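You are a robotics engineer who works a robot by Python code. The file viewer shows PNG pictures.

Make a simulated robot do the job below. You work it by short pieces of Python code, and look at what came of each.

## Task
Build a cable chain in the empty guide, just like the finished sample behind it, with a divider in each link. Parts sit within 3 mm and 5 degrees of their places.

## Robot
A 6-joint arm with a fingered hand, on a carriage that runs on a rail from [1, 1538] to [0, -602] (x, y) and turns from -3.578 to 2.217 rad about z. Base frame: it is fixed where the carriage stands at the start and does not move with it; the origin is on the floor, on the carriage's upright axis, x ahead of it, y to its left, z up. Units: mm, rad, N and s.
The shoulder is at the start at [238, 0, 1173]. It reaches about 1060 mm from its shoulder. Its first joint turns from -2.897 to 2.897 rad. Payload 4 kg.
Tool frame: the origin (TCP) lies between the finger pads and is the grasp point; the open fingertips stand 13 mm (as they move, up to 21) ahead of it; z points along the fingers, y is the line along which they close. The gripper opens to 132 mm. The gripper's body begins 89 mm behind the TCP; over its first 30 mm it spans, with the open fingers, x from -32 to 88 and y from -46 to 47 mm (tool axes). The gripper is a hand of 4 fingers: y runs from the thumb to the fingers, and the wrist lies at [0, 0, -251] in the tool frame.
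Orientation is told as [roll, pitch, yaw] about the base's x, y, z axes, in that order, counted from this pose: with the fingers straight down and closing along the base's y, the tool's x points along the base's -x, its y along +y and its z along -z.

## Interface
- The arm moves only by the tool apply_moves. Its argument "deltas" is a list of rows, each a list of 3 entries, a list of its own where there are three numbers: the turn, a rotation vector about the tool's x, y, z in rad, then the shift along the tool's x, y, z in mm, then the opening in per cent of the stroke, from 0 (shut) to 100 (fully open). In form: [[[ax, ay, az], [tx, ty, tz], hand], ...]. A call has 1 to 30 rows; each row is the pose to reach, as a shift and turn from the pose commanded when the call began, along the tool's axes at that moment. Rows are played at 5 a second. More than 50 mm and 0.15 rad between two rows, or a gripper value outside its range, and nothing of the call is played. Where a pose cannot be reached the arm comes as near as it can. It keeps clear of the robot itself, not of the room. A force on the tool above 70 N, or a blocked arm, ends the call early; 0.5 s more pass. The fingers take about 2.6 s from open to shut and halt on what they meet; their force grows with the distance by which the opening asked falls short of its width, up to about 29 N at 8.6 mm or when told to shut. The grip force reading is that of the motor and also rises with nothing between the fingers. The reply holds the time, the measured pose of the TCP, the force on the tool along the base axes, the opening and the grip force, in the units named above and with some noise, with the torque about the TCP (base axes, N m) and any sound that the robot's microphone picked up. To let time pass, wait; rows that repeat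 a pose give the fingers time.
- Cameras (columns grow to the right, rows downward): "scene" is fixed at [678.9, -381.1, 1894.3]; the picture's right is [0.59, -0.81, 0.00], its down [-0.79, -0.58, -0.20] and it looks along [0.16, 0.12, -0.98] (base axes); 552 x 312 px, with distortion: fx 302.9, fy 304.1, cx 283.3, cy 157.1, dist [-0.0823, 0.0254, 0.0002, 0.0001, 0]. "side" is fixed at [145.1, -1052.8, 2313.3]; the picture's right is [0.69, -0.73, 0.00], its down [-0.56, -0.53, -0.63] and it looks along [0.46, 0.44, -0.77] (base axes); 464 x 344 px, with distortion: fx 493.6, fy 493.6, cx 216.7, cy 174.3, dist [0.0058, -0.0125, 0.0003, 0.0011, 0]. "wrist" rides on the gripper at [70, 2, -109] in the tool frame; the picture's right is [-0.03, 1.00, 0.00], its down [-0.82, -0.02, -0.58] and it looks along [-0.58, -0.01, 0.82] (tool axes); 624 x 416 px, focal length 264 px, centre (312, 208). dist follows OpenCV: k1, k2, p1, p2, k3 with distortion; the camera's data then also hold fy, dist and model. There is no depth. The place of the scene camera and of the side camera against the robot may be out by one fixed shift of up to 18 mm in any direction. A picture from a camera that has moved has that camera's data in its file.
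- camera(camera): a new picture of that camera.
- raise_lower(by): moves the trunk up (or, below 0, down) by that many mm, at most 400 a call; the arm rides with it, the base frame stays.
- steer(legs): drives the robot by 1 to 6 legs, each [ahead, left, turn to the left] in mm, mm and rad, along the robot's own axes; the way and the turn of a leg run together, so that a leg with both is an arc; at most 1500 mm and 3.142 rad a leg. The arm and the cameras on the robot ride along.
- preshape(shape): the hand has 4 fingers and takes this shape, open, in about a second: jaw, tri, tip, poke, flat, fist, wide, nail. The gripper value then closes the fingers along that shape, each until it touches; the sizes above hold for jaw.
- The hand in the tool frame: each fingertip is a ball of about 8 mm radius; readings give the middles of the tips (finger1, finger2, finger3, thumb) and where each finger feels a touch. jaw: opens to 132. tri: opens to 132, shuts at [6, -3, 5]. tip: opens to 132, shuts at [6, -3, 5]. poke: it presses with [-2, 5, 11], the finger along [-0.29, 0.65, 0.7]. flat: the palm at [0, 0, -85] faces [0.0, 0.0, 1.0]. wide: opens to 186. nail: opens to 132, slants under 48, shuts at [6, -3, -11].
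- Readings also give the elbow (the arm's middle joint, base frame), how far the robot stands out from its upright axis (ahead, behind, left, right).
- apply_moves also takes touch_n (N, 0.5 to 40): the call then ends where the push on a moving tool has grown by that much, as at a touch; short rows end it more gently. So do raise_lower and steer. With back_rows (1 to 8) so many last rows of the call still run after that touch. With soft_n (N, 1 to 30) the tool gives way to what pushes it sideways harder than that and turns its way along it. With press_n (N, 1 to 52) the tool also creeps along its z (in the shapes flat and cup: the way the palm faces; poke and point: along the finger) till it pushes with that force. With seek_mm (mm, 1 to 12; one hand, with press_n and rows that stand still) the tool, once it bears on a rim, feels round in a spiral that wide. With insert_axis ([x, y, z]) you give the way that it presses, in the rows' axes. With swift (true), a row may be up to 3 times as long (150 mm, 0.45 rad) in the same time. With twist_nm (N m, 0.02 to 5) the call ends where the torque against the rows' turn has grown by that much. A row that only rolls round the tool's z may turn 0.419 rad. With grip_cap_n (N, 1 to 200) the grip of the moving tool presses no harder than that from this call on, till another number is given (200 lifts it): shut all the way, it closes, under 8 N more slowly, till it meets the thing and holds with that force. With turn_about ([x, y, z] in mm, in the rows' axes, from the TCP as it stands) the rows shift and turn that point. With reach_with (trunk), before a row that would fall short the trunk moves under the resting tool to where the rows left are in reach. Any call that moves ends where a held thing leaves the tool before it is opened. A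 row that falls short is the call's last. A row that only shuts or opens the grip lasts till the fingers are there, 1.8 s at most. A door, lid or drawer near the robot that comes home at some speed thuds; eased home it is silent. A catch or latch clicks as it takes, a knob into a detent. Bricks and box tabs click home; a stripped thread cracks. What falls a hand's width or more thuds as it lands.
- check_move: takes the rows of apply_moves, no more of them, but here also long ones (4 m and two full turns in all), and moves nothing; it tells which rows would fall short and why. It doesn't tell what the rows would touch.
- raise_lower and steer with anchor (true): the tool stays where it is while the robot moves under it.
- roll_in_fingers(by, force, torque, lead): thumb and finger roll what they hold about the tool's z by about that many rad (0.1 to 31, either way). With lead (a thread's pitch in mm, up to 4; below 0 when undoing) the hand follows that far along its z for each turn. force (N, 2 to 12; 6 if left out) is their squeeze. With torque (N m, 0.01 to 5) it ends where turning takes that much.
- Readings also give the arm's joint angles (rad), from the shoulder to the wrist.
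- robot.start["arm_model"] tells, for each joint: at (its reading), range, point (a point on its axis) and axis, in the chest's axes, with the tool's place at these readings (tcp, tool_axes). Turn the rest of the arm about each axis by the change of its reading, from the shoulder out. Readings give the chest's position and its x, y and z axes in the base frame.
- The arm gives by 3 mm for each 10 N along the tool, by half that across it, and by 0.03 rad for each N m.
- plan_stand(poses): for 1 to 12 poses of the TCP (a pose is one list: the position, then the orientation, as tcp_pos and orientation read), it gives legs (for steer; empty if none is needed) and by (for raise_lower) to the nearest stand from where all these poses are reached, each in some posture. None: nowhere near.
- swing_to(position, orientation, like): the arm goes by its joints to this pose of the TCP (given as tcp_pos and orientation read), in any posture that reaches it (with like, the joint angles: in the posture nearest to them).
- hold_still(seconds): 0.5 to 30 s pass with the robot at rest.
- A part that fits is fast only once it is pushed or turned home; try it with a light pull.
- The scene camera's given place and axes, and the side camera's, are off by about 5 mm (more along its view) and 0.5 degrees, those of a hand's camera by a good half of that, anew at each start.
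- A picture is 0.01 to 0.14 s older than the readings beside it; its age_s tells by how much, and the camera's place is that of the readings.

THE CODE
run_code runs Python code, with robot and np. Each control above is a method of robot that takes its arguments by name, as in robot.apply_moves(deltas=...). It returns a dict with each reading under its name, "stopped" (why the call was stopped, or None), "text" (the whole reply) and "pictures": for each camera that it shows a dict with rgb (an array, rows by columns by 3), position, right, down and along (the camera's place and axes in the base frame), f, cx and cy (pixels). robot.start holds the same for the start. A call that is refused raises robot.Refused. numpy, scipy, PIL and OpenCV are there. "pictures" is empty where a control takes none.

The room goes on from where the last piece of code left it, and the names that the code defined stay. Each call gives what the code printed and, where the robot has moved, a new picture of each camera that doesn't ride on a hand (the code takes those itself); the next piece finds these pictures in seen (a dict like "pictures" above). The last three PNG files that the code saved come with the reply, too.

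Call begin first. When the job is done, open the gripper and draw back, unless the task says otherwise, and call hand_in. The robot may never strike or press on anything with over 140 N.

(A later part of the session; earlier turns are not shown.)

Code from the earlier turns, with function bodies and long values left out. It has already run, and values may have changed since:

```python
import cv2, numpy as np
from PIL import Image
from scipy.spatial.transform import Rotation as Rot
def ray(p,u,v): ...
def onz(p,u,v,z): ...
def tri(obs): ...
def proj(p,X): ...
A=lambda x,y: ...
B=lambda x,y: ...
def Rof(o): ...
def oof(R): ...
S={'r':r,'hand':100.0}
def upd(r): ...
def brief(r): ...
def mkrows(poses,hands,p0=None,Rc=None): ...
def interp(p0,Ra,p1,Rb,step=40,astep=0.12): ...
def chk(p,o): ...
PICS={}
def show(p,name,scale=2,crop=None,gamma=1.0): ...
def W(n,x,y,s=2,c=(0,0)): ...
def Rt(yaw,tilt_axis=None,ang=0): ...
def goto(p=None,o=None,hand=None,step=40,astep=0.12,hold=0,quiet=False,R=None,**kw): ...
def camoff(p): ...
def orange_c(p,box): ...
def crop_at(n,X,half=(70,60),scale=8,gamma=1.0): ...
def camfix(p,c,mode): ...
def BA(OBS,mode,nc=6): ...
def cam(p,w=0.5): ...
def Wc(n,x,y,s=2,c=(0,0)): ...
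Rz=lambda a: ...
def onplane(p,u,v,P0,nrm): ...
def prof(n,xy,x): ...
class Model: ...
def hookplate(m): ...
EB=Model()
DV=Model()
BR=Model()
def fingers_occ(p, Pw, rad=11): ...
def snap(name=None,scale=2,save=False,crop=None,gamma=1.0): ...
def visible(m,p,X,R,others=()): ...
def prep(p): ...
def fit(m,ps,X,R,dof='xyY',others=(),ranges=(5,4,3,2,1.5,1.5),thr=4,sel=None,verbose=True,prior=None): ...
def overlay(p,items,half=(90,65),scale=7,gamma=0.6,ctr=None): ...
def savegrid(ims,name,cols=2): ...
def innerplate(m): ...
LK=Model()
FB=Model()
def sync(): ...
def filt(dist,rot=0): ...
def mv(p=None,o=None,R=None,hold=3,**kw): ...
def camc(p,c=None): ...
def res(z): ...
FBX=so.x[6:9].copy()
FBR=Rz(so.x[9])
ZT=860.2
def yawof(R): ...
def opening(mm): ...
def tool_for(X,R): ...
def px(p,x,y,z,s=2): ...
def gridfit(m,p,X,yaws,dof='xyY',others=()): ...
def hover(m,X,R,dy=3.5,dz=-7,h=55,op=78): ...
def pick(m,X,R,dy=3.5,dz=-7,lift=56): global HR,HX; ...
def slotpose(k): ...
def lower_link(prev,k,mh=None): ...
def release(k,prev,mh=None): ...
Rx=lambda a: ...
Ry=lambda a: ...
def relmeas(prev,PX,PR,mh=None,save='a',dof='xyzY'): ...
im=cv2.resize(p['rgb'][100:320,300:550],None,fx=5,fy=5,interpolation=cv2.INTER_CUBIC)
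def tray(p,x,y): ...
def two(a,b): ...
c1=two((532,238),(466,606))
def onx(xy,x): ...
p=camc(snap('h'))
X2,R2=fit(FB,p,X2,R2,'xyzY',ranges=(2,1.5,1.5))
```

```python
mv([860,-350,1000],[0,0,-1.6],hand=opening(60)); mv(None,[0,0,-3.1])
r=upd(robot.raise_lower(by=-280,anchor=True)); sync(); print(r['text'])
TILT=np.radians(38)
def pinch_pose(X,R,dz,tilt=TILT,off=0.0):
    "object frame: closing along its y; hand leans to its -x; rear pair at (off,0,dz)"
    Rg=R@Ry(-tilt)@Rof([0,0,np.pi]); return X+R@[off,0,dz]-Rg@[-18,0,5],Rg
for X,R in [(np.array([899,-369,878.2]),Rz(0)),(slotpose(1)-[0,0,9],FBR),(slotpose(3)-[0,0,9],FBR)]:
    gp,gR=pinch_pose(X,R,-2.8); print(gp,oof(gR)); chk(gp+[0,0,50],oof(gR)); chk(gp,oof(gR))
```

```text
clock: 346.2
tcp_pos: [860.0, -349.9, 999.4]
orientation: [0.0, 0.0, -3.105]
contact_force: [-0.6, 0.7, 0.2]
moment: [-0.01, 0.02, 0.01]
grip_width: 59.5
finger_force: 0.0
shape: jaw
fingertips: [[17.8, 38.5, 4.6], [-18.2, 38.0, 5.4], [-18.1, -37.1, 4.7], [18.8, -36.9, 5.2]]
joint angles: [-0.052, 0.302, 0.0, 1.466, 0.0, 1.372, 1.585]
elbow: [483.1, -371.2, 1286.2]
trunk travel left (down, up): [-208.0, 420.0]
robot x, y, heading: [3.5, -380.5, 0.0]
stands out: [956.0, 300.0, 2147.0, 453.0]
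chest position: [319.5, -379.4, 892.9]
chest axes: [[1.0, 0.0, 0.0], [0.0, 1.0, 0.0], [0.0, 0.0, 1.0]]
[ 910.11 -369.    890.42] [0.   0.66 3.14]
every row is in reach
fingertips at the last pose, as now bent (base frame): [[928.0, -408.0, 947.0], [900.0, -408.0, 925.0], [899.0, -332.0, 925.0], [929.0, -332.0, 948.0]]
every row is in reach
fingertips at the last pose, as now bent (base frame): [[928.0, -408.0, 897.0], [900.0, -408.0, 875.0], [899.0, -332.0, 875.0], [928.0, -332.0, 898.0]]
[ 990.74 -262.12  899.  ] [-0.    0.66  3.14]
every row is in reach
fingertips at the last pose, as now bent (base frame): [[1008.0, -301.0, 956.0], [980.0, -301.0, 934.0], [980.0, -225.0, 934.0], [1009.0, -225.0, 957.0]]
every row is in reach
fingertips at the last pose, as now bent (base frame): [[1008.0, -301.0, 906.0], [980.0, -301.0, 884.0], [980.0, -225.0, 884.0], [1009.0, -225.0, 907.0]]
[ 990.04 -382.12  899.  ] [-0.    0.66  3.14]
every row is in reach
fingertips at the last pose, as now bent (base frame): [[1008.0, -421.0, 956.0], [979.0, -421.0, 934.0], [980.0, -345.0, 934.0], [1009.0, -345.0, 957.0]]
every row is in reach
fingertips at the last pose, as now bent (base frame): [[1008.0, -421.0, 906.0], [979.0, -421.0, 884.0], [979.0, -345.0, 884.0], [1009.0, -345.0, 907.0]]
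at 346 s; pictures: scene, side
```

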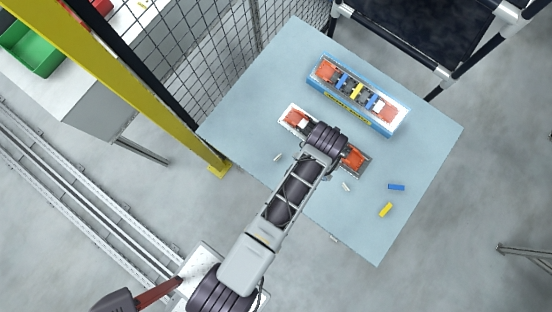

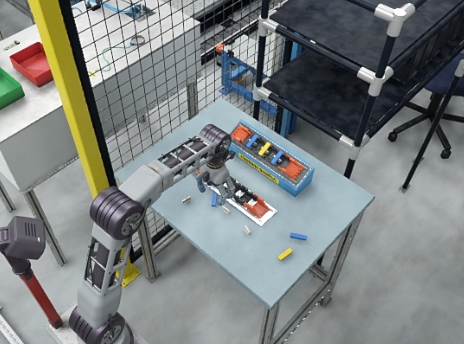

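```python
def others_for(k): return [(mm,slotpose(kk),FBR) for kk,mm in [(0,FB),(1,LK),(2,LK),(3,LK),(4,EB)] if kk!=k]
def findlink(p,k,X0=None,extra=()):
    X0=slotpose(k) if X0 is None else X0; oth=[(m,X+X0-slotpose(k),R) for m,X,R in others_for(k)]+list(extra)
    X,R=fit(LK,p,X0,FBR,'xy',others=oth,ranges=(5,4,3,2),verbose=False); return fit(LK,p,X,R,'xyzY',others=oth,ranges=(2,1.5,1.5))
gp,gR=pinch_pose(slotpose(2)-[0,0,9],FBR,-2.8)
mv(gp+[0,0,60],R=gR,astep=0.08,step=25,hand=opening(50)); print(S['r']['joint angles'])
mv(gp+[0,0,30],R=gR,step=10,hand=opening(30),hold=5); p=camc(snap('h')); X,R=findlink(p,2)
Image.fromarray(overlay(p,[(LK,X,R)],(150,110),4)).save('a.png')
```

```text
[-0.108, 0.302, 0.0, 1.723, -0.141, 0.464, 1.785]
fit [ 980.67 -322.62  896.62] rpy deg [ 0.   0.  -0.4] n 381 med 0.23
at 351 s; pictures: scene, side, a.png
```

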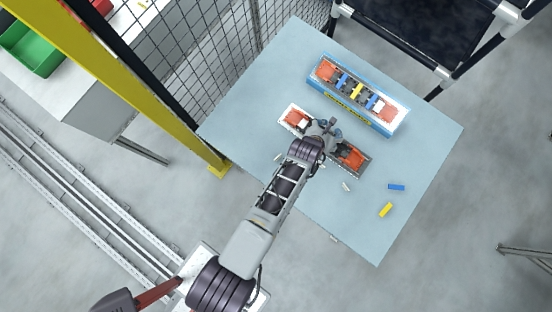

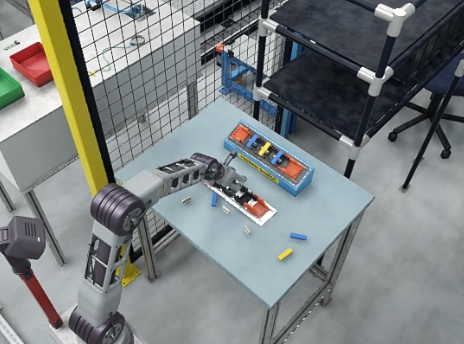

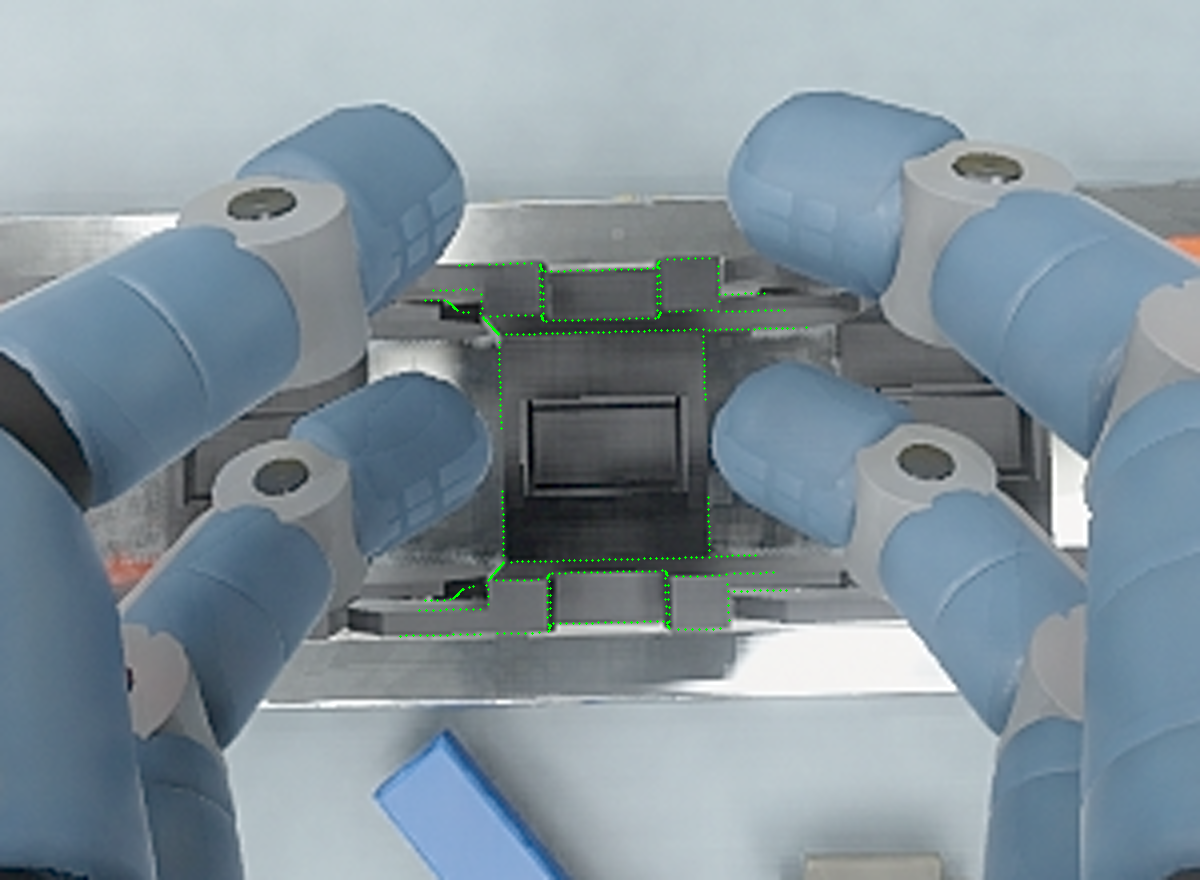

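```python
gp,gR=pinch_pose(X-[0,0,9],FBR,-2.8)
r=goto(gp+[0,0,6],R=gR,step=4,touch_n=2,quiet=True,hand=opening(28))
for dz in [4,2,1,0,-1]:
    r=goto(gp+[0,0,dz],step=1,hold=2,quiet=True); print(dz,r['mean force'],r.get('touch'))
    if r.get('touch'): break
goto(gp+[0,0,max(dz+1,0)],step=1,hold=1,quiet=True)
p=camc(snap('h')); X1,R1=findlink(p,2,X); Image.fromarray(overlay(p,[(LK,X1,R1)],(150,110),4)).save('a.png')
for op in [36,42]:
    r=goto(hand=opening(op),hold=3,quiet=True); print(op,r['grip_width'],r['mean force'],r.get('touch'))
mv(gp+[0,0,50],step=8)
```

```text
4 [0.4, 0.23, 0.3] None
2 [-0.2, -0.25, -0.05] None
1 [0.03, 0.11, 0.7] [None, [-26.1, 43.6, -16.2], None, None]
fit [ 981.37 -322.58  897.17] rpy deg [0.   0.   0.12] n 343 med 0.24
36 36.7 [-0.04, -0.12, 0.07] None
42 42.2 [0.29, -0.09, 0.21] None
at 360 s; pictures: scene, side, a.png
```

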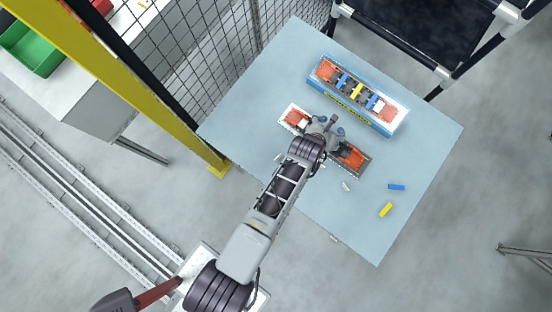

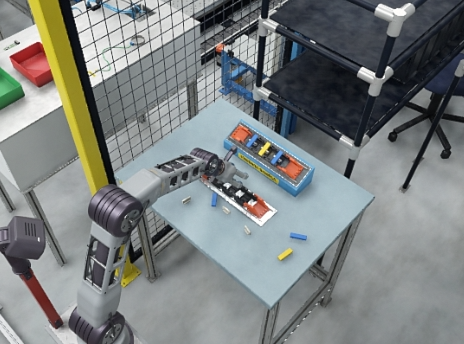

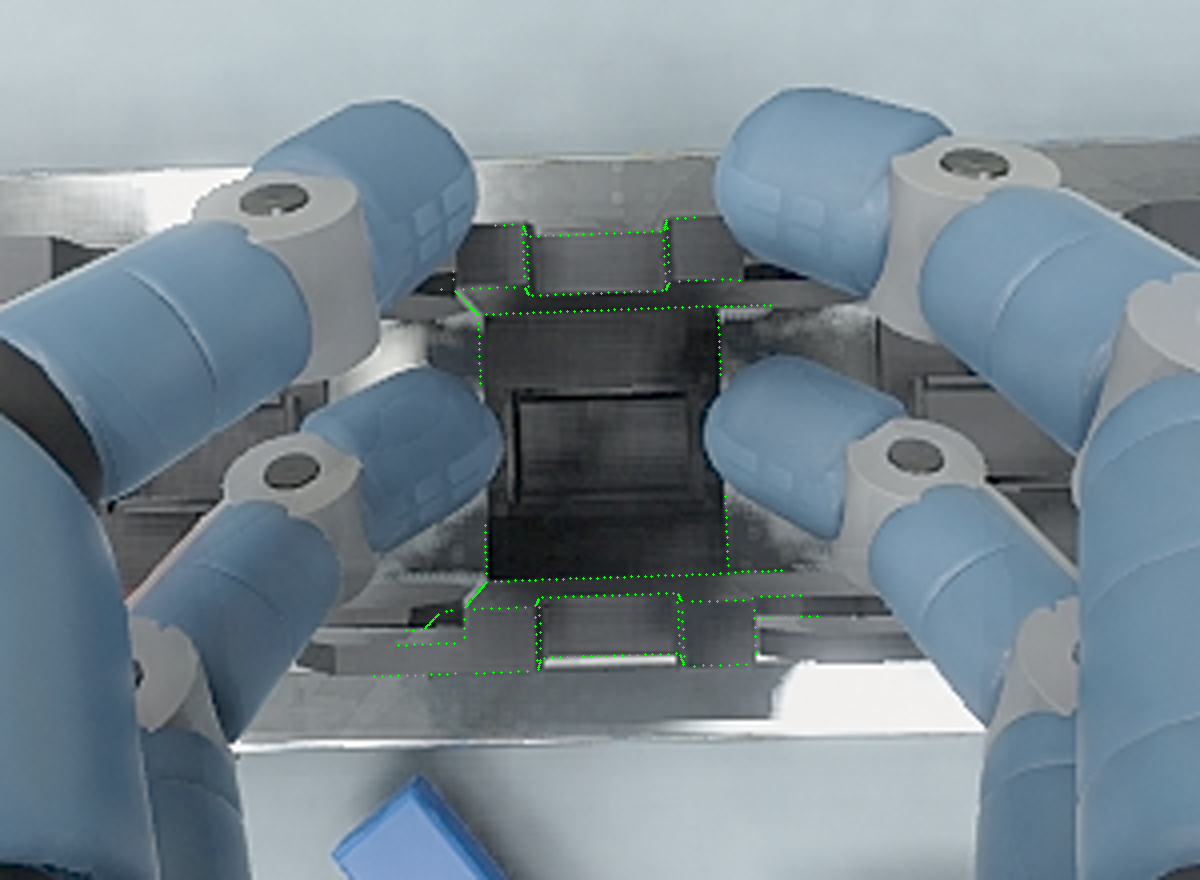

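```python
TILT=np.radians(35.5); DZ=-2.6
def pinch_pose(X,R,dz,tilt=None,off=0.0):
    Rg=R@Ry(-(TILT if tilt is None else tilt))@Rof([0,0,np.pi]); return X+R@[off,0,dz]-Rg@[-18,0,5],Rg
DX=np.array([899,-369,ZT+18]); DR=Rz(-0.015)
gp,gR=pinch_pose(DX,DR,DZ)
mv(gp+[0,0,60],R=gR,astep=0.08,step=20,hand=opening(46)); print(S['r']['joint angles'])
mv(gp+[0,0,22],R=gR,step=10); print(S['r']['joint angles']); p=camc(snap('h'))
X,R=fit(DV,p,DX,DR,'xyY',ranges=(5,4,3,2,1.5,1.5)); fit(DV,p,X,R,'xyzY',ranges=(1.5,1.5))
Image.fromarray(overlay(p,[(DV,X,R)],(85,60),7,1.2)).save('a.png')
```

```text
[-0.03, 0.143, 0.0, 1.95, -0.063, 0.436, 1.667]
[-0.028, 0.185, 0.0, 2.005, -0.079, 0.337, 1.681]
fit [ 899.89 -368.61  878.2 ] rpy deg [ 0.    0.   -0.83] n 226 med 0.22
fit [ 899.78 -368.59  874.87] rpy deg [ 0.    0.   -0.75] n 228 med 0.18
at 363 s; pictures: scene, side, a.png
```

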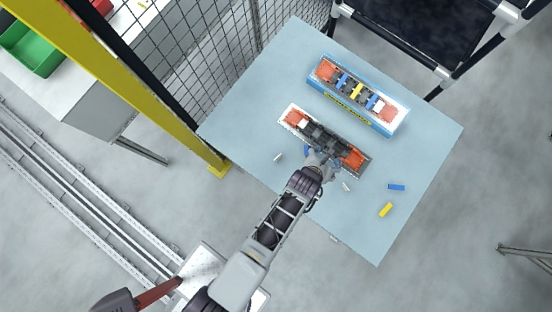

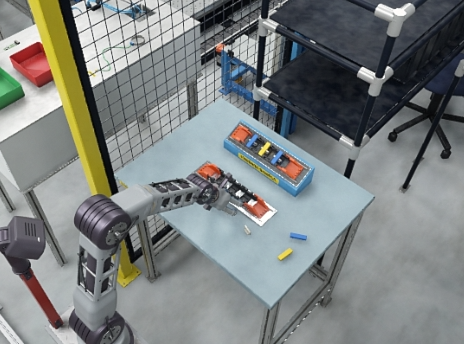

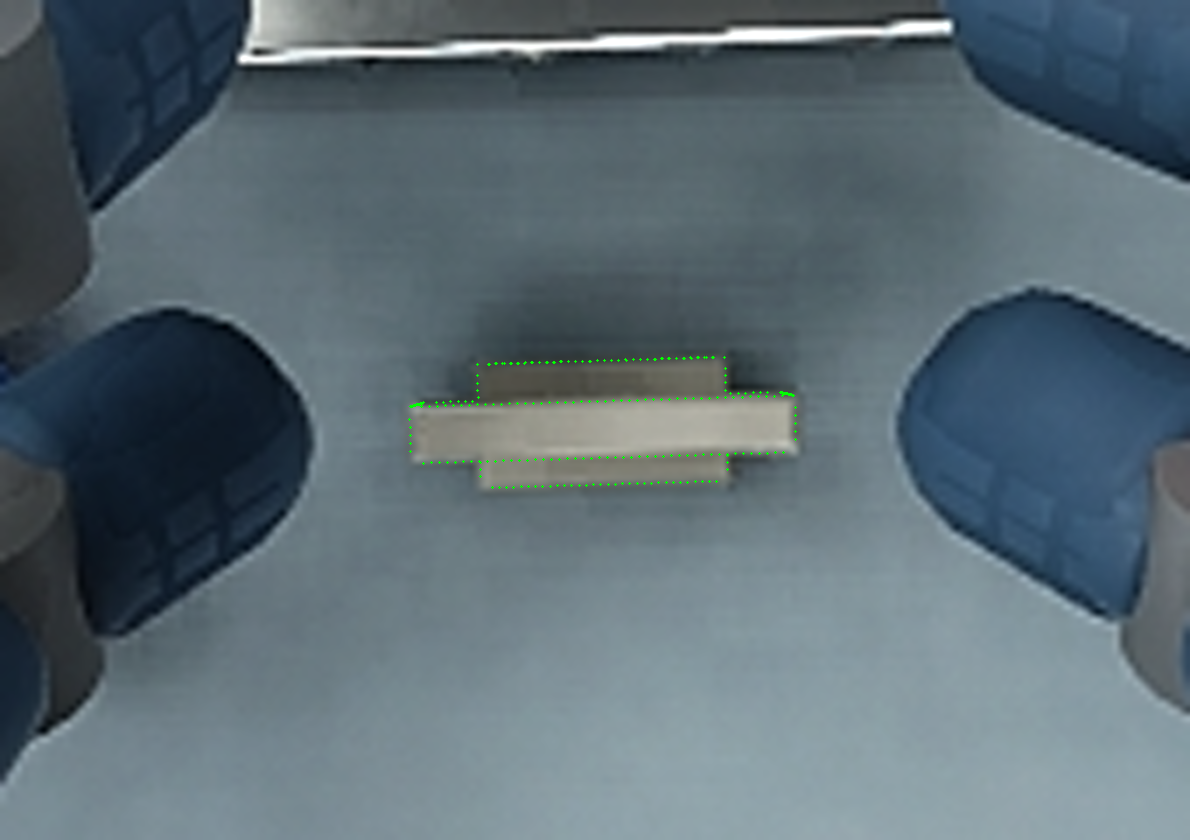

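```python
DX,DR=X.copy(),R.copy()
ims=[]
for n in ['d3','d4','f28','d2']:
    p=PICS[n]
    if 'cp' not in p: p['cp']=p['tcp']; p['cR']=p['R']
    p=camc(p); X,R=fit(DV,p,DX,DR,'xyY',ranges=(4,3,2,1.5)); ims.append(overlay(p,[(DV,X,R)],(35,22),9,1.2,ctr=X-[0,0,8]))
savegrid(ims,'a'); ims=[]
for n in ['s1','v2','n1']:
    p=PICS[n]
    if 'cp' not in p: p['cp']=p['tcp']; p['cR']=p['R']
    p=camc(p); Rs_=Rot.from_euler('xyz',[0,-0.39,-0.005]).as_matrix()
    Xb,Rb=fit(BR,p,[1154.5,-322.5,956],Rs_,'xy',ranges=(6,5,4,3,2),verbose=False); Xb,Rb=fit(BR,p,Xb,Rb,'xyz',ranges=(2,1.5))
    oth=[(BR,Xb,Rb),(LK,Xb+Rb@[0,60,0],Rb),(LK,Xb+Rb@[0,-60,0],Rb),(DV,Xb+Rb@[0,0,-9],Rb)]
    Xl,Rl=fit(LK,p,Xb,Rb,'xyzP',others=oth,ranges=(3,2,1.5,1.5))
    Xd,Rd=fit(DV,p,Xl+Rl@[0,0,-9.5],Rl,'yz',others=[(BR,Xb,Rb),(LK,Xl,Rl)],ranges=(2,2,1.5),sel=lambda P:P[:,2]>-14.5)
    print(n,'bar',Rl.T@(Xb-Xl),'div',Rl.T@(Xd-Xl))
    ims.append(overlay(p,[(LK,Xl,Rl),(BR,Xb,Rb),(DV,Xd,Rd)],(55,55),6,0.7,ctr=Xl+Rl@[0,0,-12]))
savegrid(ims,'b')
```

```text
fit [ 898.98 -369.03  878.2 ] rpy deg [ 0.    0.   -1.48] n 251 med 0.28
fit [ 900.16 -370.36  878.2 ] rpy deg [0.   0.   0.87] n 246 med 0.26
fit [ 900.64 -368.51  878.2 ] rpy deg [ 0.    0.   -1.32] n 213 med 0.15
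fit [ 897.37 -368.99  878.2 ] rpy deg [ 0.    0.   -0.44] n 226 med 0.22
fit [1155.   -322.64  956.23] rpy deg [  0.   -22.35  -0.29] n 217 med 0.2
fit [1154.64 -322.6   955.88] rpy deg [  0.   -25.55  -0.29] n 507 med 0.23
fit [1158.34 -323.04  948.14] rpy deg [  0.   -25.55  -0.29] n 102 med 0.22
s1 bar [ 0.47 -0.04  0.16] div [ 0.   -0.42 -8.58]
fit [1152.02 -323.31  958.71] rpy deg [  0.   -22.35  -0.29] n 219 med 0.17
fit [1151.55 -323.18  959.12] rpy deg [  0.   -22.26  -0.29] n 512 med 0.28
fit [1154.42 -323.5   952.09] rpy deg [  0.   -22.26  -0.29] n 103 med 0.19
v2 bar [ 0.29 -0.13 -0.56] div [ 0.   -0.31 -7.6 ]
fit [1155.37 -321.91  956.47] rpy deg [  0.   -22.35  -0.29] n 198 med 0.22
fit [1154.94 -321.99  957.33] rpy deg [ -0.   -24.89  -0.29] n 510 med 0.27
fit [1158.5  -322.06  949.66] rpy deg [ -0.   -24.89  -0.29] n 66 med 0.41
n1 bar [ 0.03  0.07 -0.96] div [ 0.   -0.05 -8.46]
at 363 s; pictures: a.png, b.png
```

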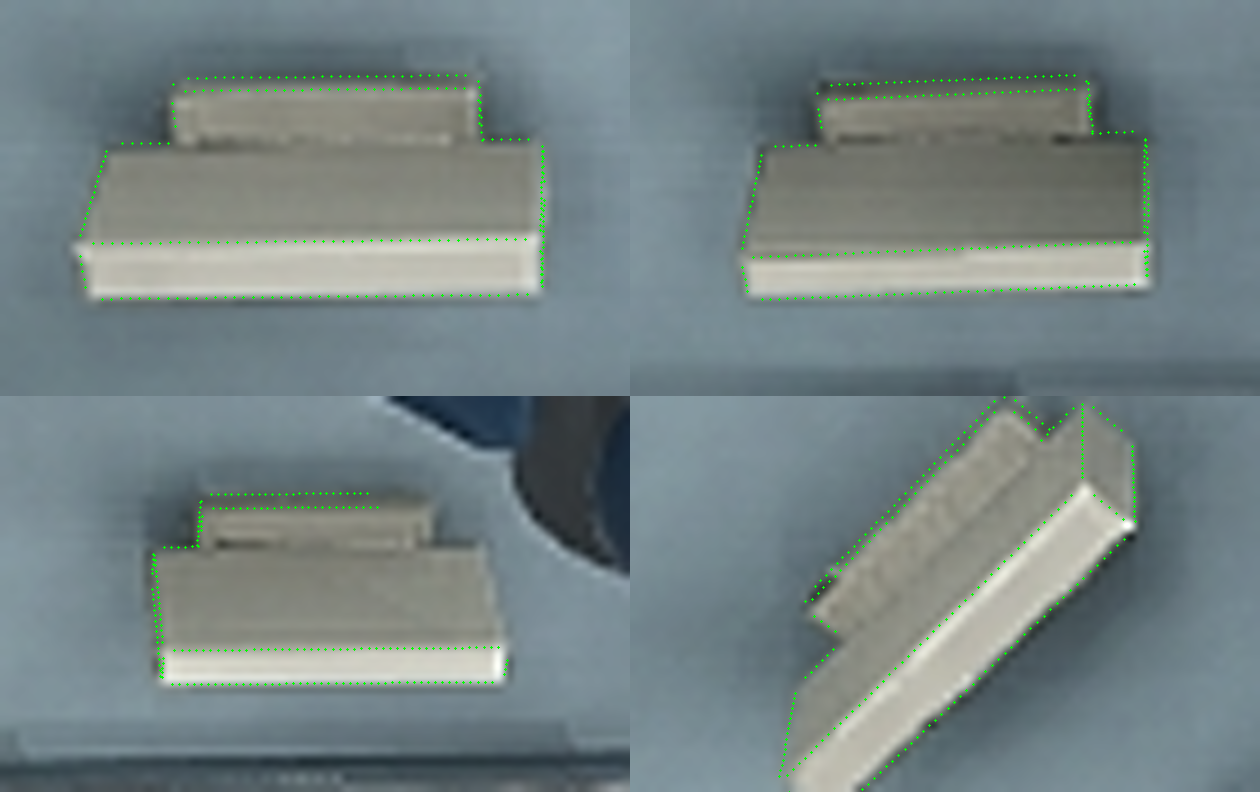

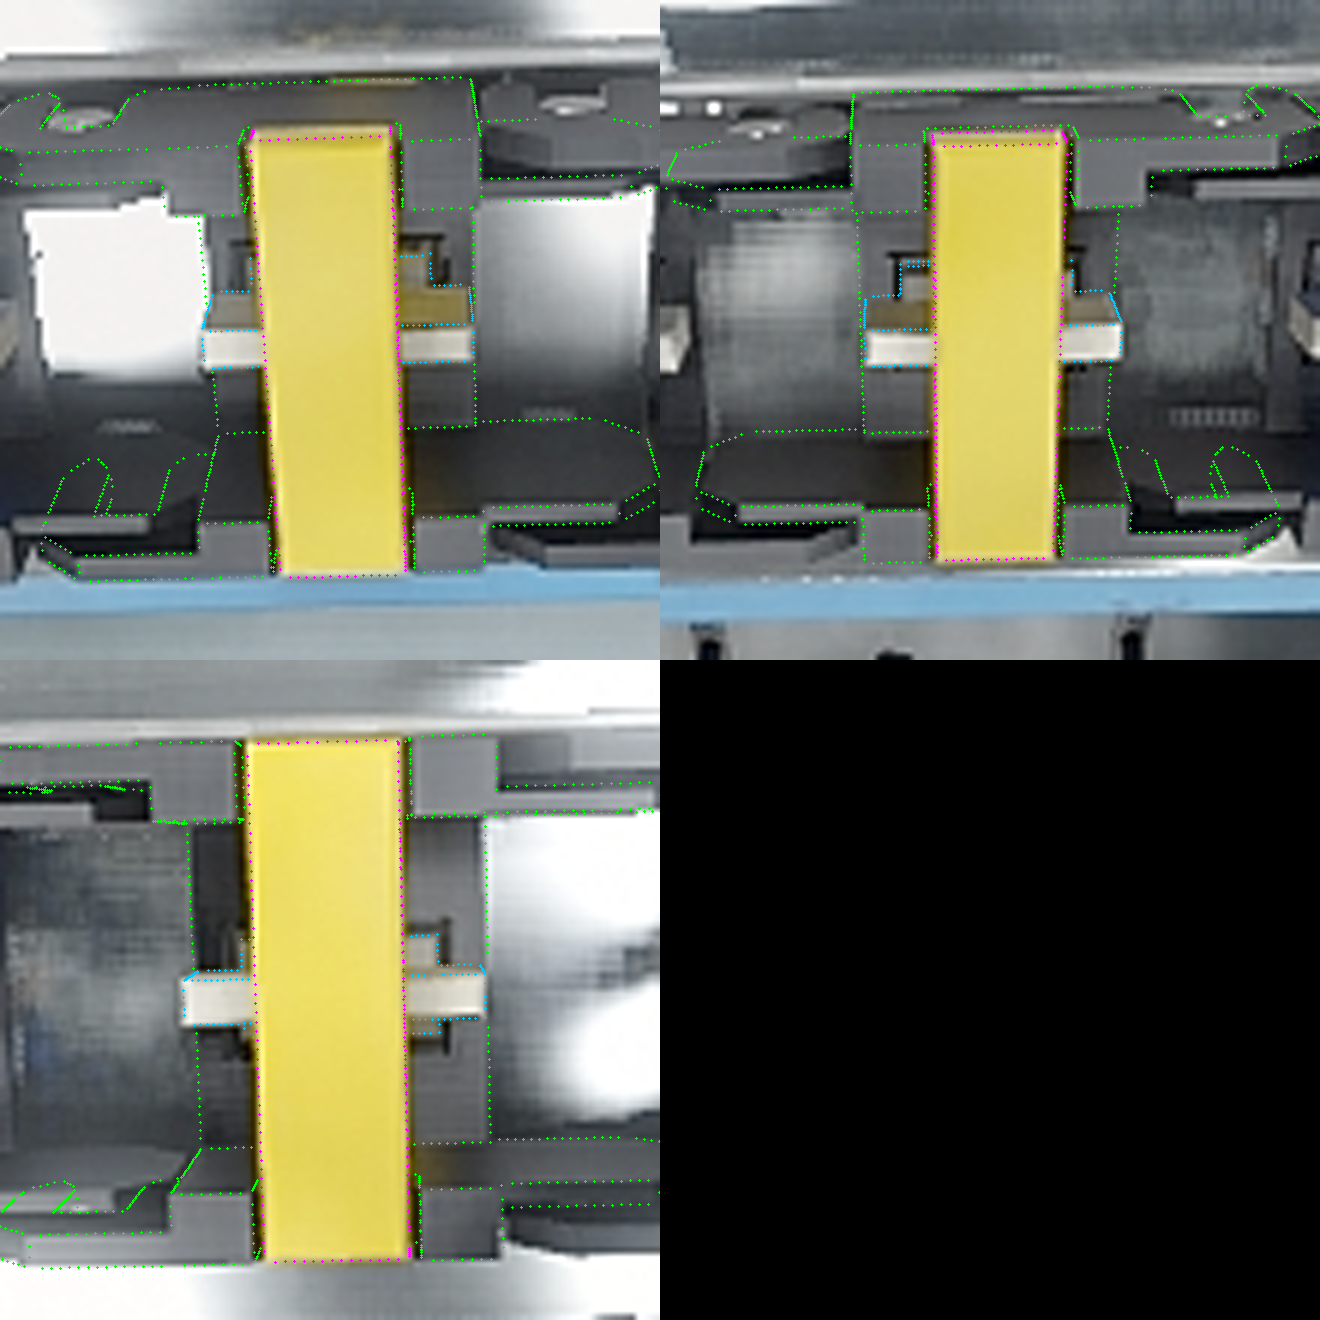

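```python
DZ=-2.9
gp,gR=pinch_pose(DX,DR,DZ)
r=goto(gp+[0,0,8],R=gR,step=5,hold=2,quiet=True)
r=goto(gp,step=2,touch_n=3,hold=2,quiet=True); p=camc(snap('h')); X,R=fit(DV,p,DX,DR,'xyY',ranges=(3,2,1.5,1.5))
gp2,gR2=pinch_pose(X,R,DZ); print(gp2-gp)
if np.linalg.norm(gp2-gp)<1.5 and not r['stopped']:
    if np.linalg.norm(gp2-gp)>0.4: goto(gp2,R=gR2,hold=2,quiet=True)
    r=goto(hand=opening(37),hold=2,quiet=True)
    r=goto(hand=opening(18),hold=6,grip_cap_n=10); print(r['fingertips'])
    HX=S['cR'].T@(X-S['cp']); HR=S['cR'].T@R
    p=camc(snap('h')); X1,R1=fit(DV,p,X,R,'xyY',ranges=(3,2,1.5,1.5)); i1=overlay(p,[(DV,X1,R1)],(85,45),7,1.2)
    goto(S['cp']+[0,0,12],step=3,quiet=True); r=goto(S['cp']+[0,0,30],step=8,hold=3)
    p=camc(snap('h')); X1,R1=fit(DV,p,S['cp']+S['cR']@HX,S['cR']@HR,'xyPY',ranges=(3,2,1.5,1.5)); i2=overlay(p,[(DV,X1,R1)],(85,45),7,1.2)
    savegrid([i1,i2],'a',1)
```

```text
fit [ 899.67 -368.32  878.2 ] rpy deg [ 0.    0.   -0.07] n 223 med 0.27
[-0.22  0.44  0.  ]
t 373.7 p [911.4, -367.7, 889.0] o [0.002, 0.628, -3.139] F [0.9, -0.2, 0.7] M [0.0, -0.01, 0.0] w 21.9 ff 10.8 stop None
   > mean force: [-0.02, -0.1, 0.13]
   > touch: [-, [-18.4, 17.0, 4.7], [-18.1, -16.8, 4.7], -]
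   > joints allow a turn about the tool's z of: [1.396, -4.712]
[[18.3, 5.2, 0.3], [-18.2, 23.3, 5.5], [-17.9, -22.2, 5.0], [19.4, -10.4, 2.0]]
fit [ 899.34 -368.75  878.2 ] rpy deg [ 0.    0.   -0.32] n 178 med 0.2
t 376.3 p [911.3, -368.7, 932.8] o [0.002, 0.628, -3.139] F [0.2, 0.8, 0.5] M [-0.02, -0.02, 0.0] w 21.9 ff 9.9 stop None
   > mean force: [0.03, -0.11, 0.18]
   > touch: [-, [-18.5, 17.1, 5.0], [-18.3, -17.5, 4.9], -]
   > joints allow a turn about the tool's z of: [1.396, -4.538]
fit [ 900.   -368.75  920.2 ] rpy deg [-0.01  2.69 -0.48] n 162 med 0.23
at 376 s; pictures: scene, side, a.png
```

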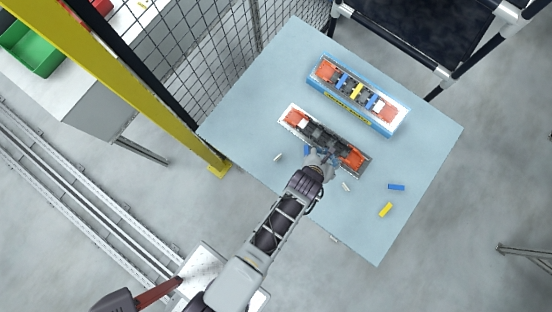

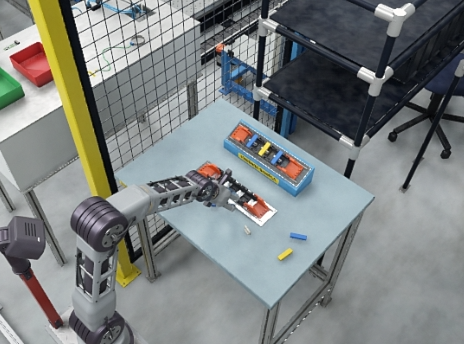

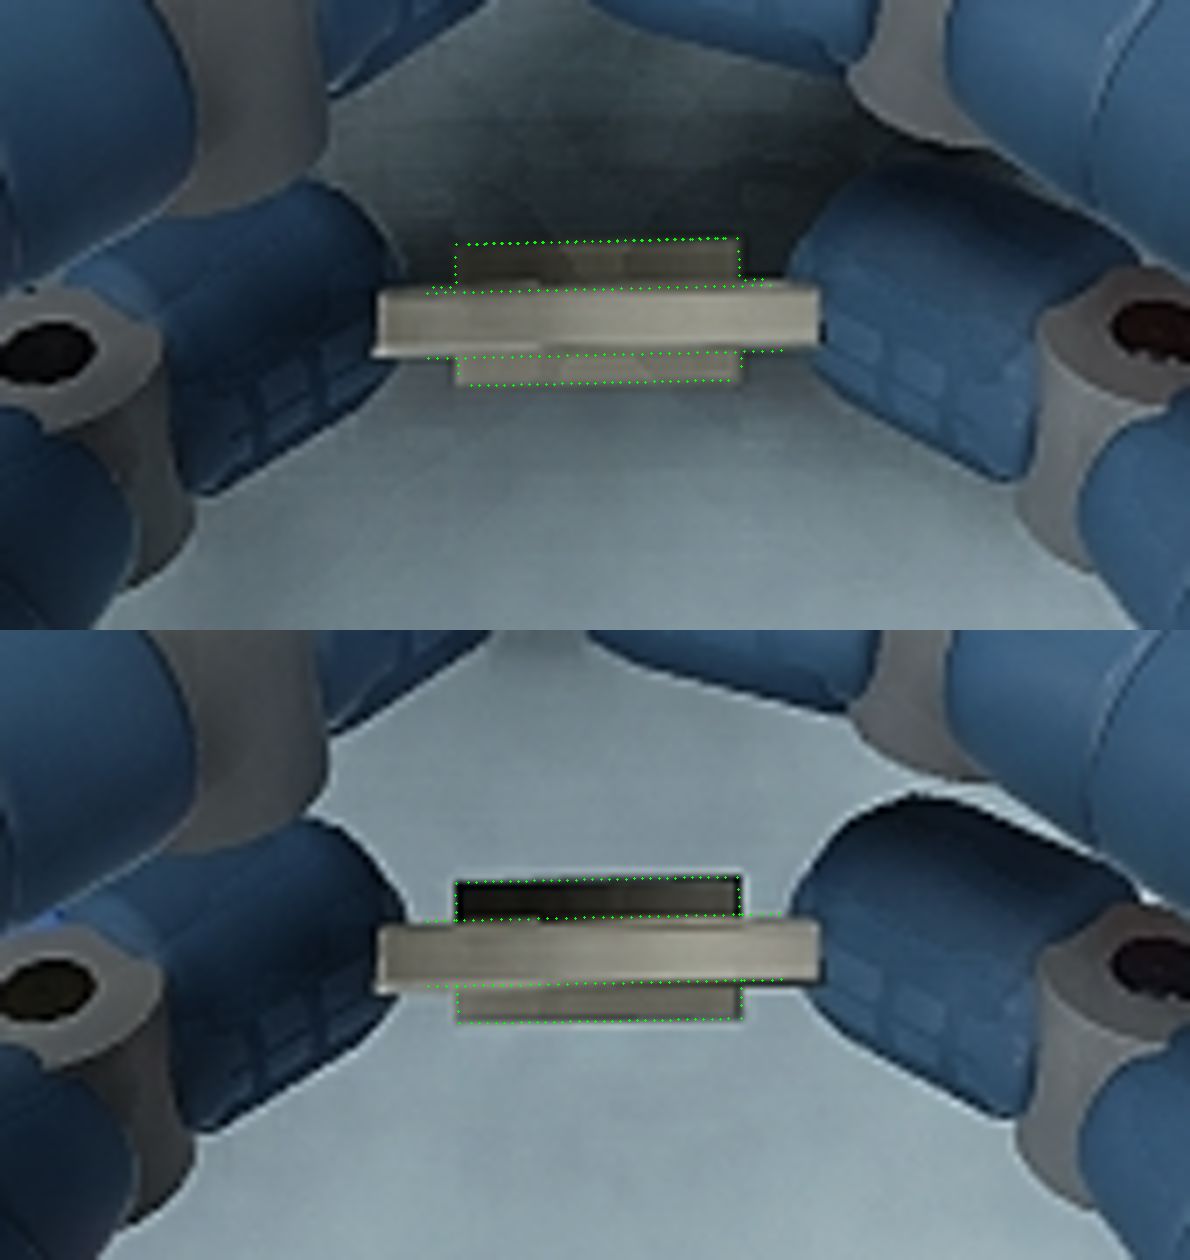

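```python
def divmeas(k,X0,save='a',extra=()):
    p=camc(snap('h')); Xh=S['cp']+S['cR']@HX; Rh=S['cR']@HR
    Xt,Rt_=fit(DV,p,Xh,Rh,'xyY',ranges=(2,1.5,1.5),sel=lambda P:P[:,2]>-1,verbose=False)
    Xf,Rf=fit(DV,p,Xh,Rh,'xyY',ranges=(2,1.5,1.5),sel=lambda P:P[:,2]<-15,verbose=False)
    Xl,Rl=findlink(p,k,X0,extra=[(DV,Xf,Rf)]+list(extra))
    foot=Rl.T@(Xf+Rf@[0,0,-17]-Xl); top=Rl.T@(Xt-Xl); dy=yawof(Rl.T@Rf)
    print('foot',foot,'top',top,'yaw',round(np.degrees(dy),2),round(np.degrees(yawof(Rl.T@Rt_)),2))
    if save: Image.fromarray(overlay(p,[(DV,Xf,Rf),(LK,Xl,Rl)],(90,70),7,0.75)).save(save+'.png')
    return foot,top,dy,Xl
HX=S['cR'].T@(X1-S['cp']); HR=S['cR'].T@Rz(yawof(R1))
HX=HX+S['cR'].T@np.array([-0.5,0,0])
tp,tR=tool_for(slotpose(2)+[0,0,45],FBR); mv(S['cp']+[0,0,20]); mv(tp,R=tR,step=20)
tp,tR=tool_for(slotpose(2)+[0,0,-8.3+16],FBR); mv(tp,R=tR,step=6,quiet=False)
foot,top,dy,Xl=divmeas(2,slotpose(2))
```

```text
t 381.0 p [992.8, -322.6, 914.9] o [0.002, 0.624, -3.14] F [-0.3, -0.2, 0.5] M [0.01, 0.0, 0.06] w 21.9 ff 10.4 stop None
   > mean force: [0.23, 0.02, -0.26]
   > touch: [-, [-18.0, 16.8, 4.8], [-17.4, -17.3, 4.8], -]
   > joints allow a turn about the tool's z of: [1.222, -4.712]
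fit [ 981.38 -322.86  897.45] rpy deg [ 0.    0.   -0.18] n 251 med 0.18
foot [ -1.8    0.41 -11.06] top [-1.32  0.54  5.94] yaw -0.09 0.01
at 381 s; pictures: scene, side, a.png
```

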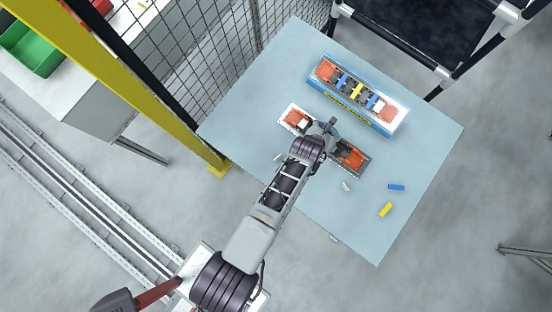

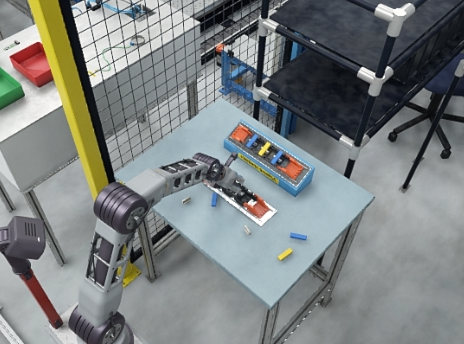

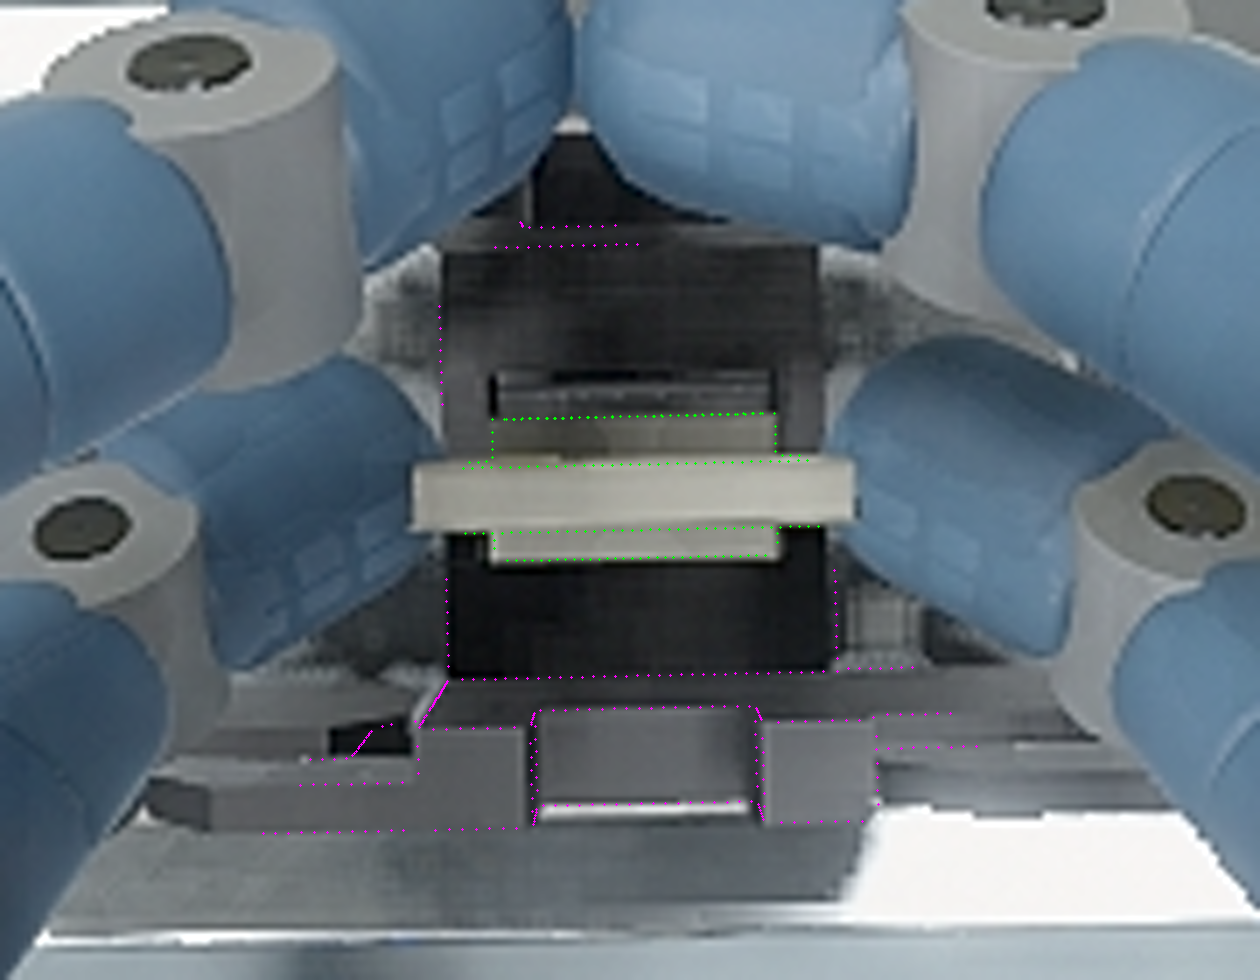

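```python
r=goto(S['cp']+[1.6,-0.35,0],hold=1,quiet=True)
r=goto(S['cp']+[0,0,-9],step=2,touch_n=2.5,hold=3)
foot,top,dy,Xl=divmeas(2,Xl)
```

```text
t 383.3 p [993.8, -322.1, 905.1] o [0.002, 0.624, -3.14] F [-0.2, -0.1, -0.1] M [-0.01, 0.0, 0.01] w 21.9 ff 9.4 stop None
   > mean force: [-0.27, 0.16, 0.0]
   > touch: [-, [-18.5, 16.5, 5.3], [-18.5, -17.2, 5.1], -]
   > joints allow a turn about the tool's z of: [1.222, -4.712]
fit [ 981.27 -322.86  897.55] rpy deg [0.   0.   0.03] n 243 med 0.17
foot [ -0.15   0.18 -20.16] top [ 0.27  0.19 -3.16] yaw -0.04 -0.36
at 383 s; pictures: scene, side, a.png
```

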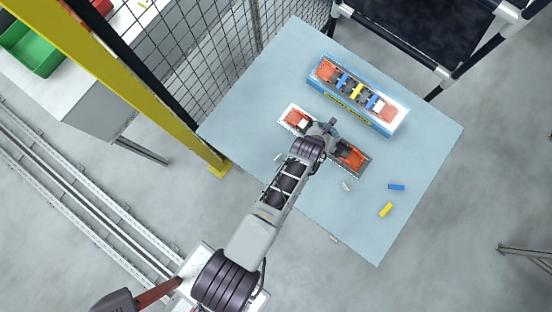

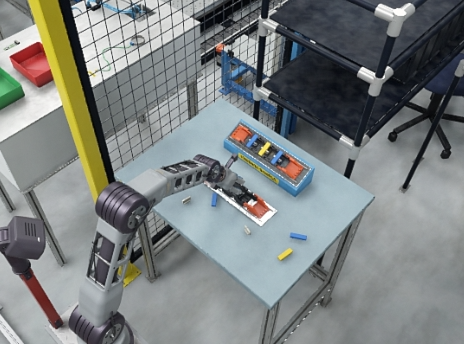

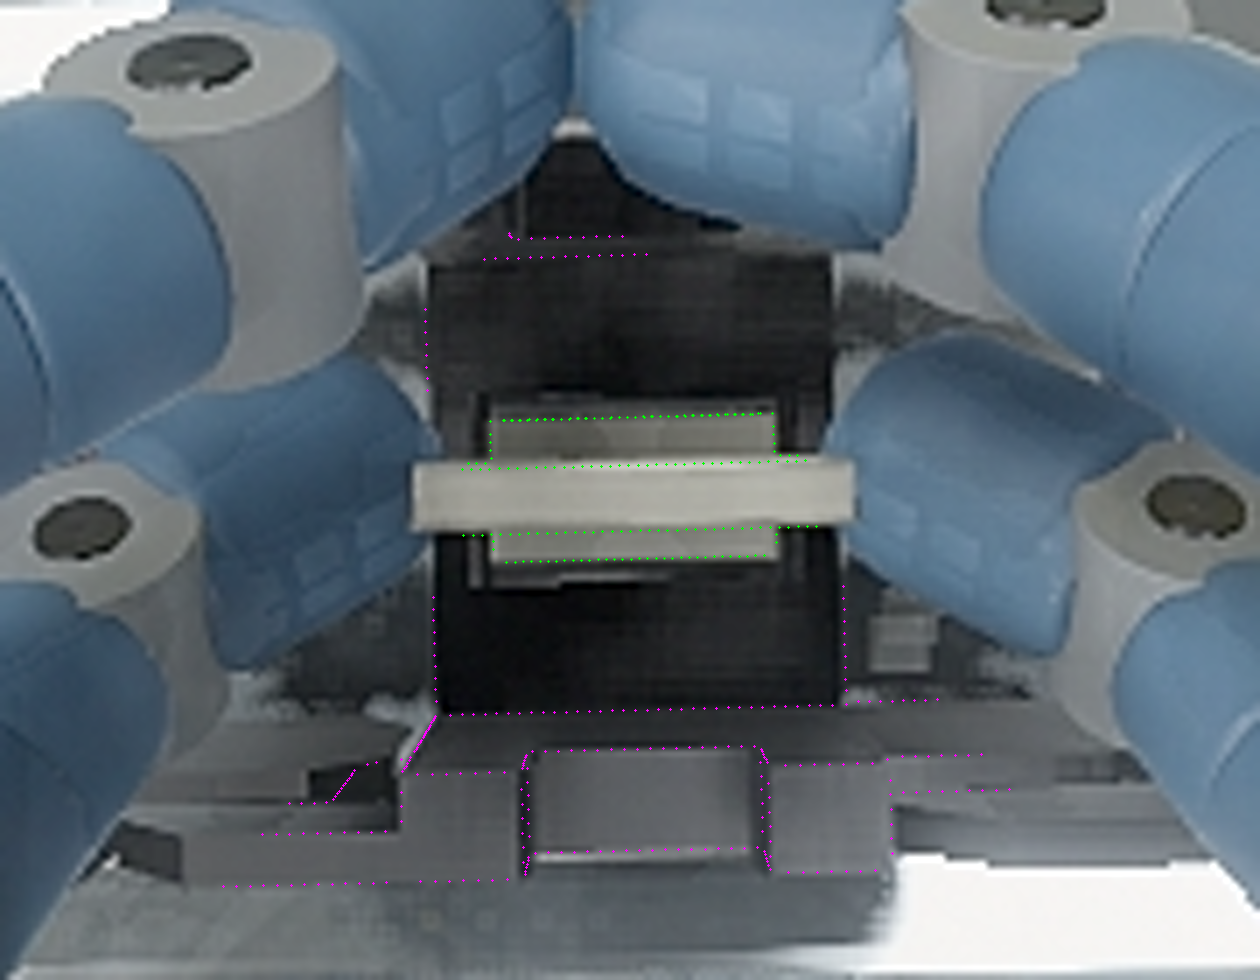

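```python
def creep(maxd,fz=1.5,st=1.0):
    z0=S['cp'].copy(); d=0
    while d<maxd:
        d+=st; r=goto(z0-[0,0,d],hold=3,quiet=True); print(round(d,1),'z',round(S['cp'][2],1),r['tcp_pos'][2],r['mean force'],r.get('touch'))
        if r['mean force'][2]>fz: break
    return d
d=creep(9)
foot,top,dy,Xl=divmeas(2,Xl)
```

```text
1.0 z 905.0 905.2 [-0.06, 0.39, 0.04] [None, [-17.8, 17.1, 5.7], [-18.0, -16.8, 5.0], None]
2.0 z 904.0 904.0 [0.14, -0.39, -0.01] [None, [-17.4, 16.9, 4.6], [-17.9, -17.5, 5.4], None]
3.0 z 903.0 903.5 [-0.08, -0.12, -0.31] [None, [-17.6, 16.8, 5.5], [-18.9, -17.0, 4.9], None]
4.0 z 902.0 901.0 [-0.02, -0.11, -0.06] [None, [-17.9, 16.4, 5.1], [-17.6, -17.1, 4.9], None]
5.0 z 901.0 900.7 [0.02, -0.13, -0.32] [None, [-17.3, 16.5, 5.2], [-18.0, -16.9, 4.7], None]
6.0 z 900.0 899.3 [0.49, -0.17, 0.25] [None, [-18.0, 17.2, 4.9], [-18.3, -16.7, 5.2], None]
7.0 z 899.0 898.6 [0.68, 0.08, 0.96] [None, [-17.8, 17.3, 5.2], [-17.7, -16.5, 4.6], None]
8.0 z 898.0 898.3 [0.79, 0.38, 2.21] [None, [-17.1, 18.1, 4.9], [-17.5, -15.8, 5.0], None]
fit [ 981.83 -322.65  896.74] rpy deg [ 0.    0.   -0.09] n 221 med 0.18
foot [ -0.44  -0.04 -27.34] top [ -0.23  -0.01 -10.34] yaw -1.29 0.31
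at 391 s; pictures: scene, side, a.png
```

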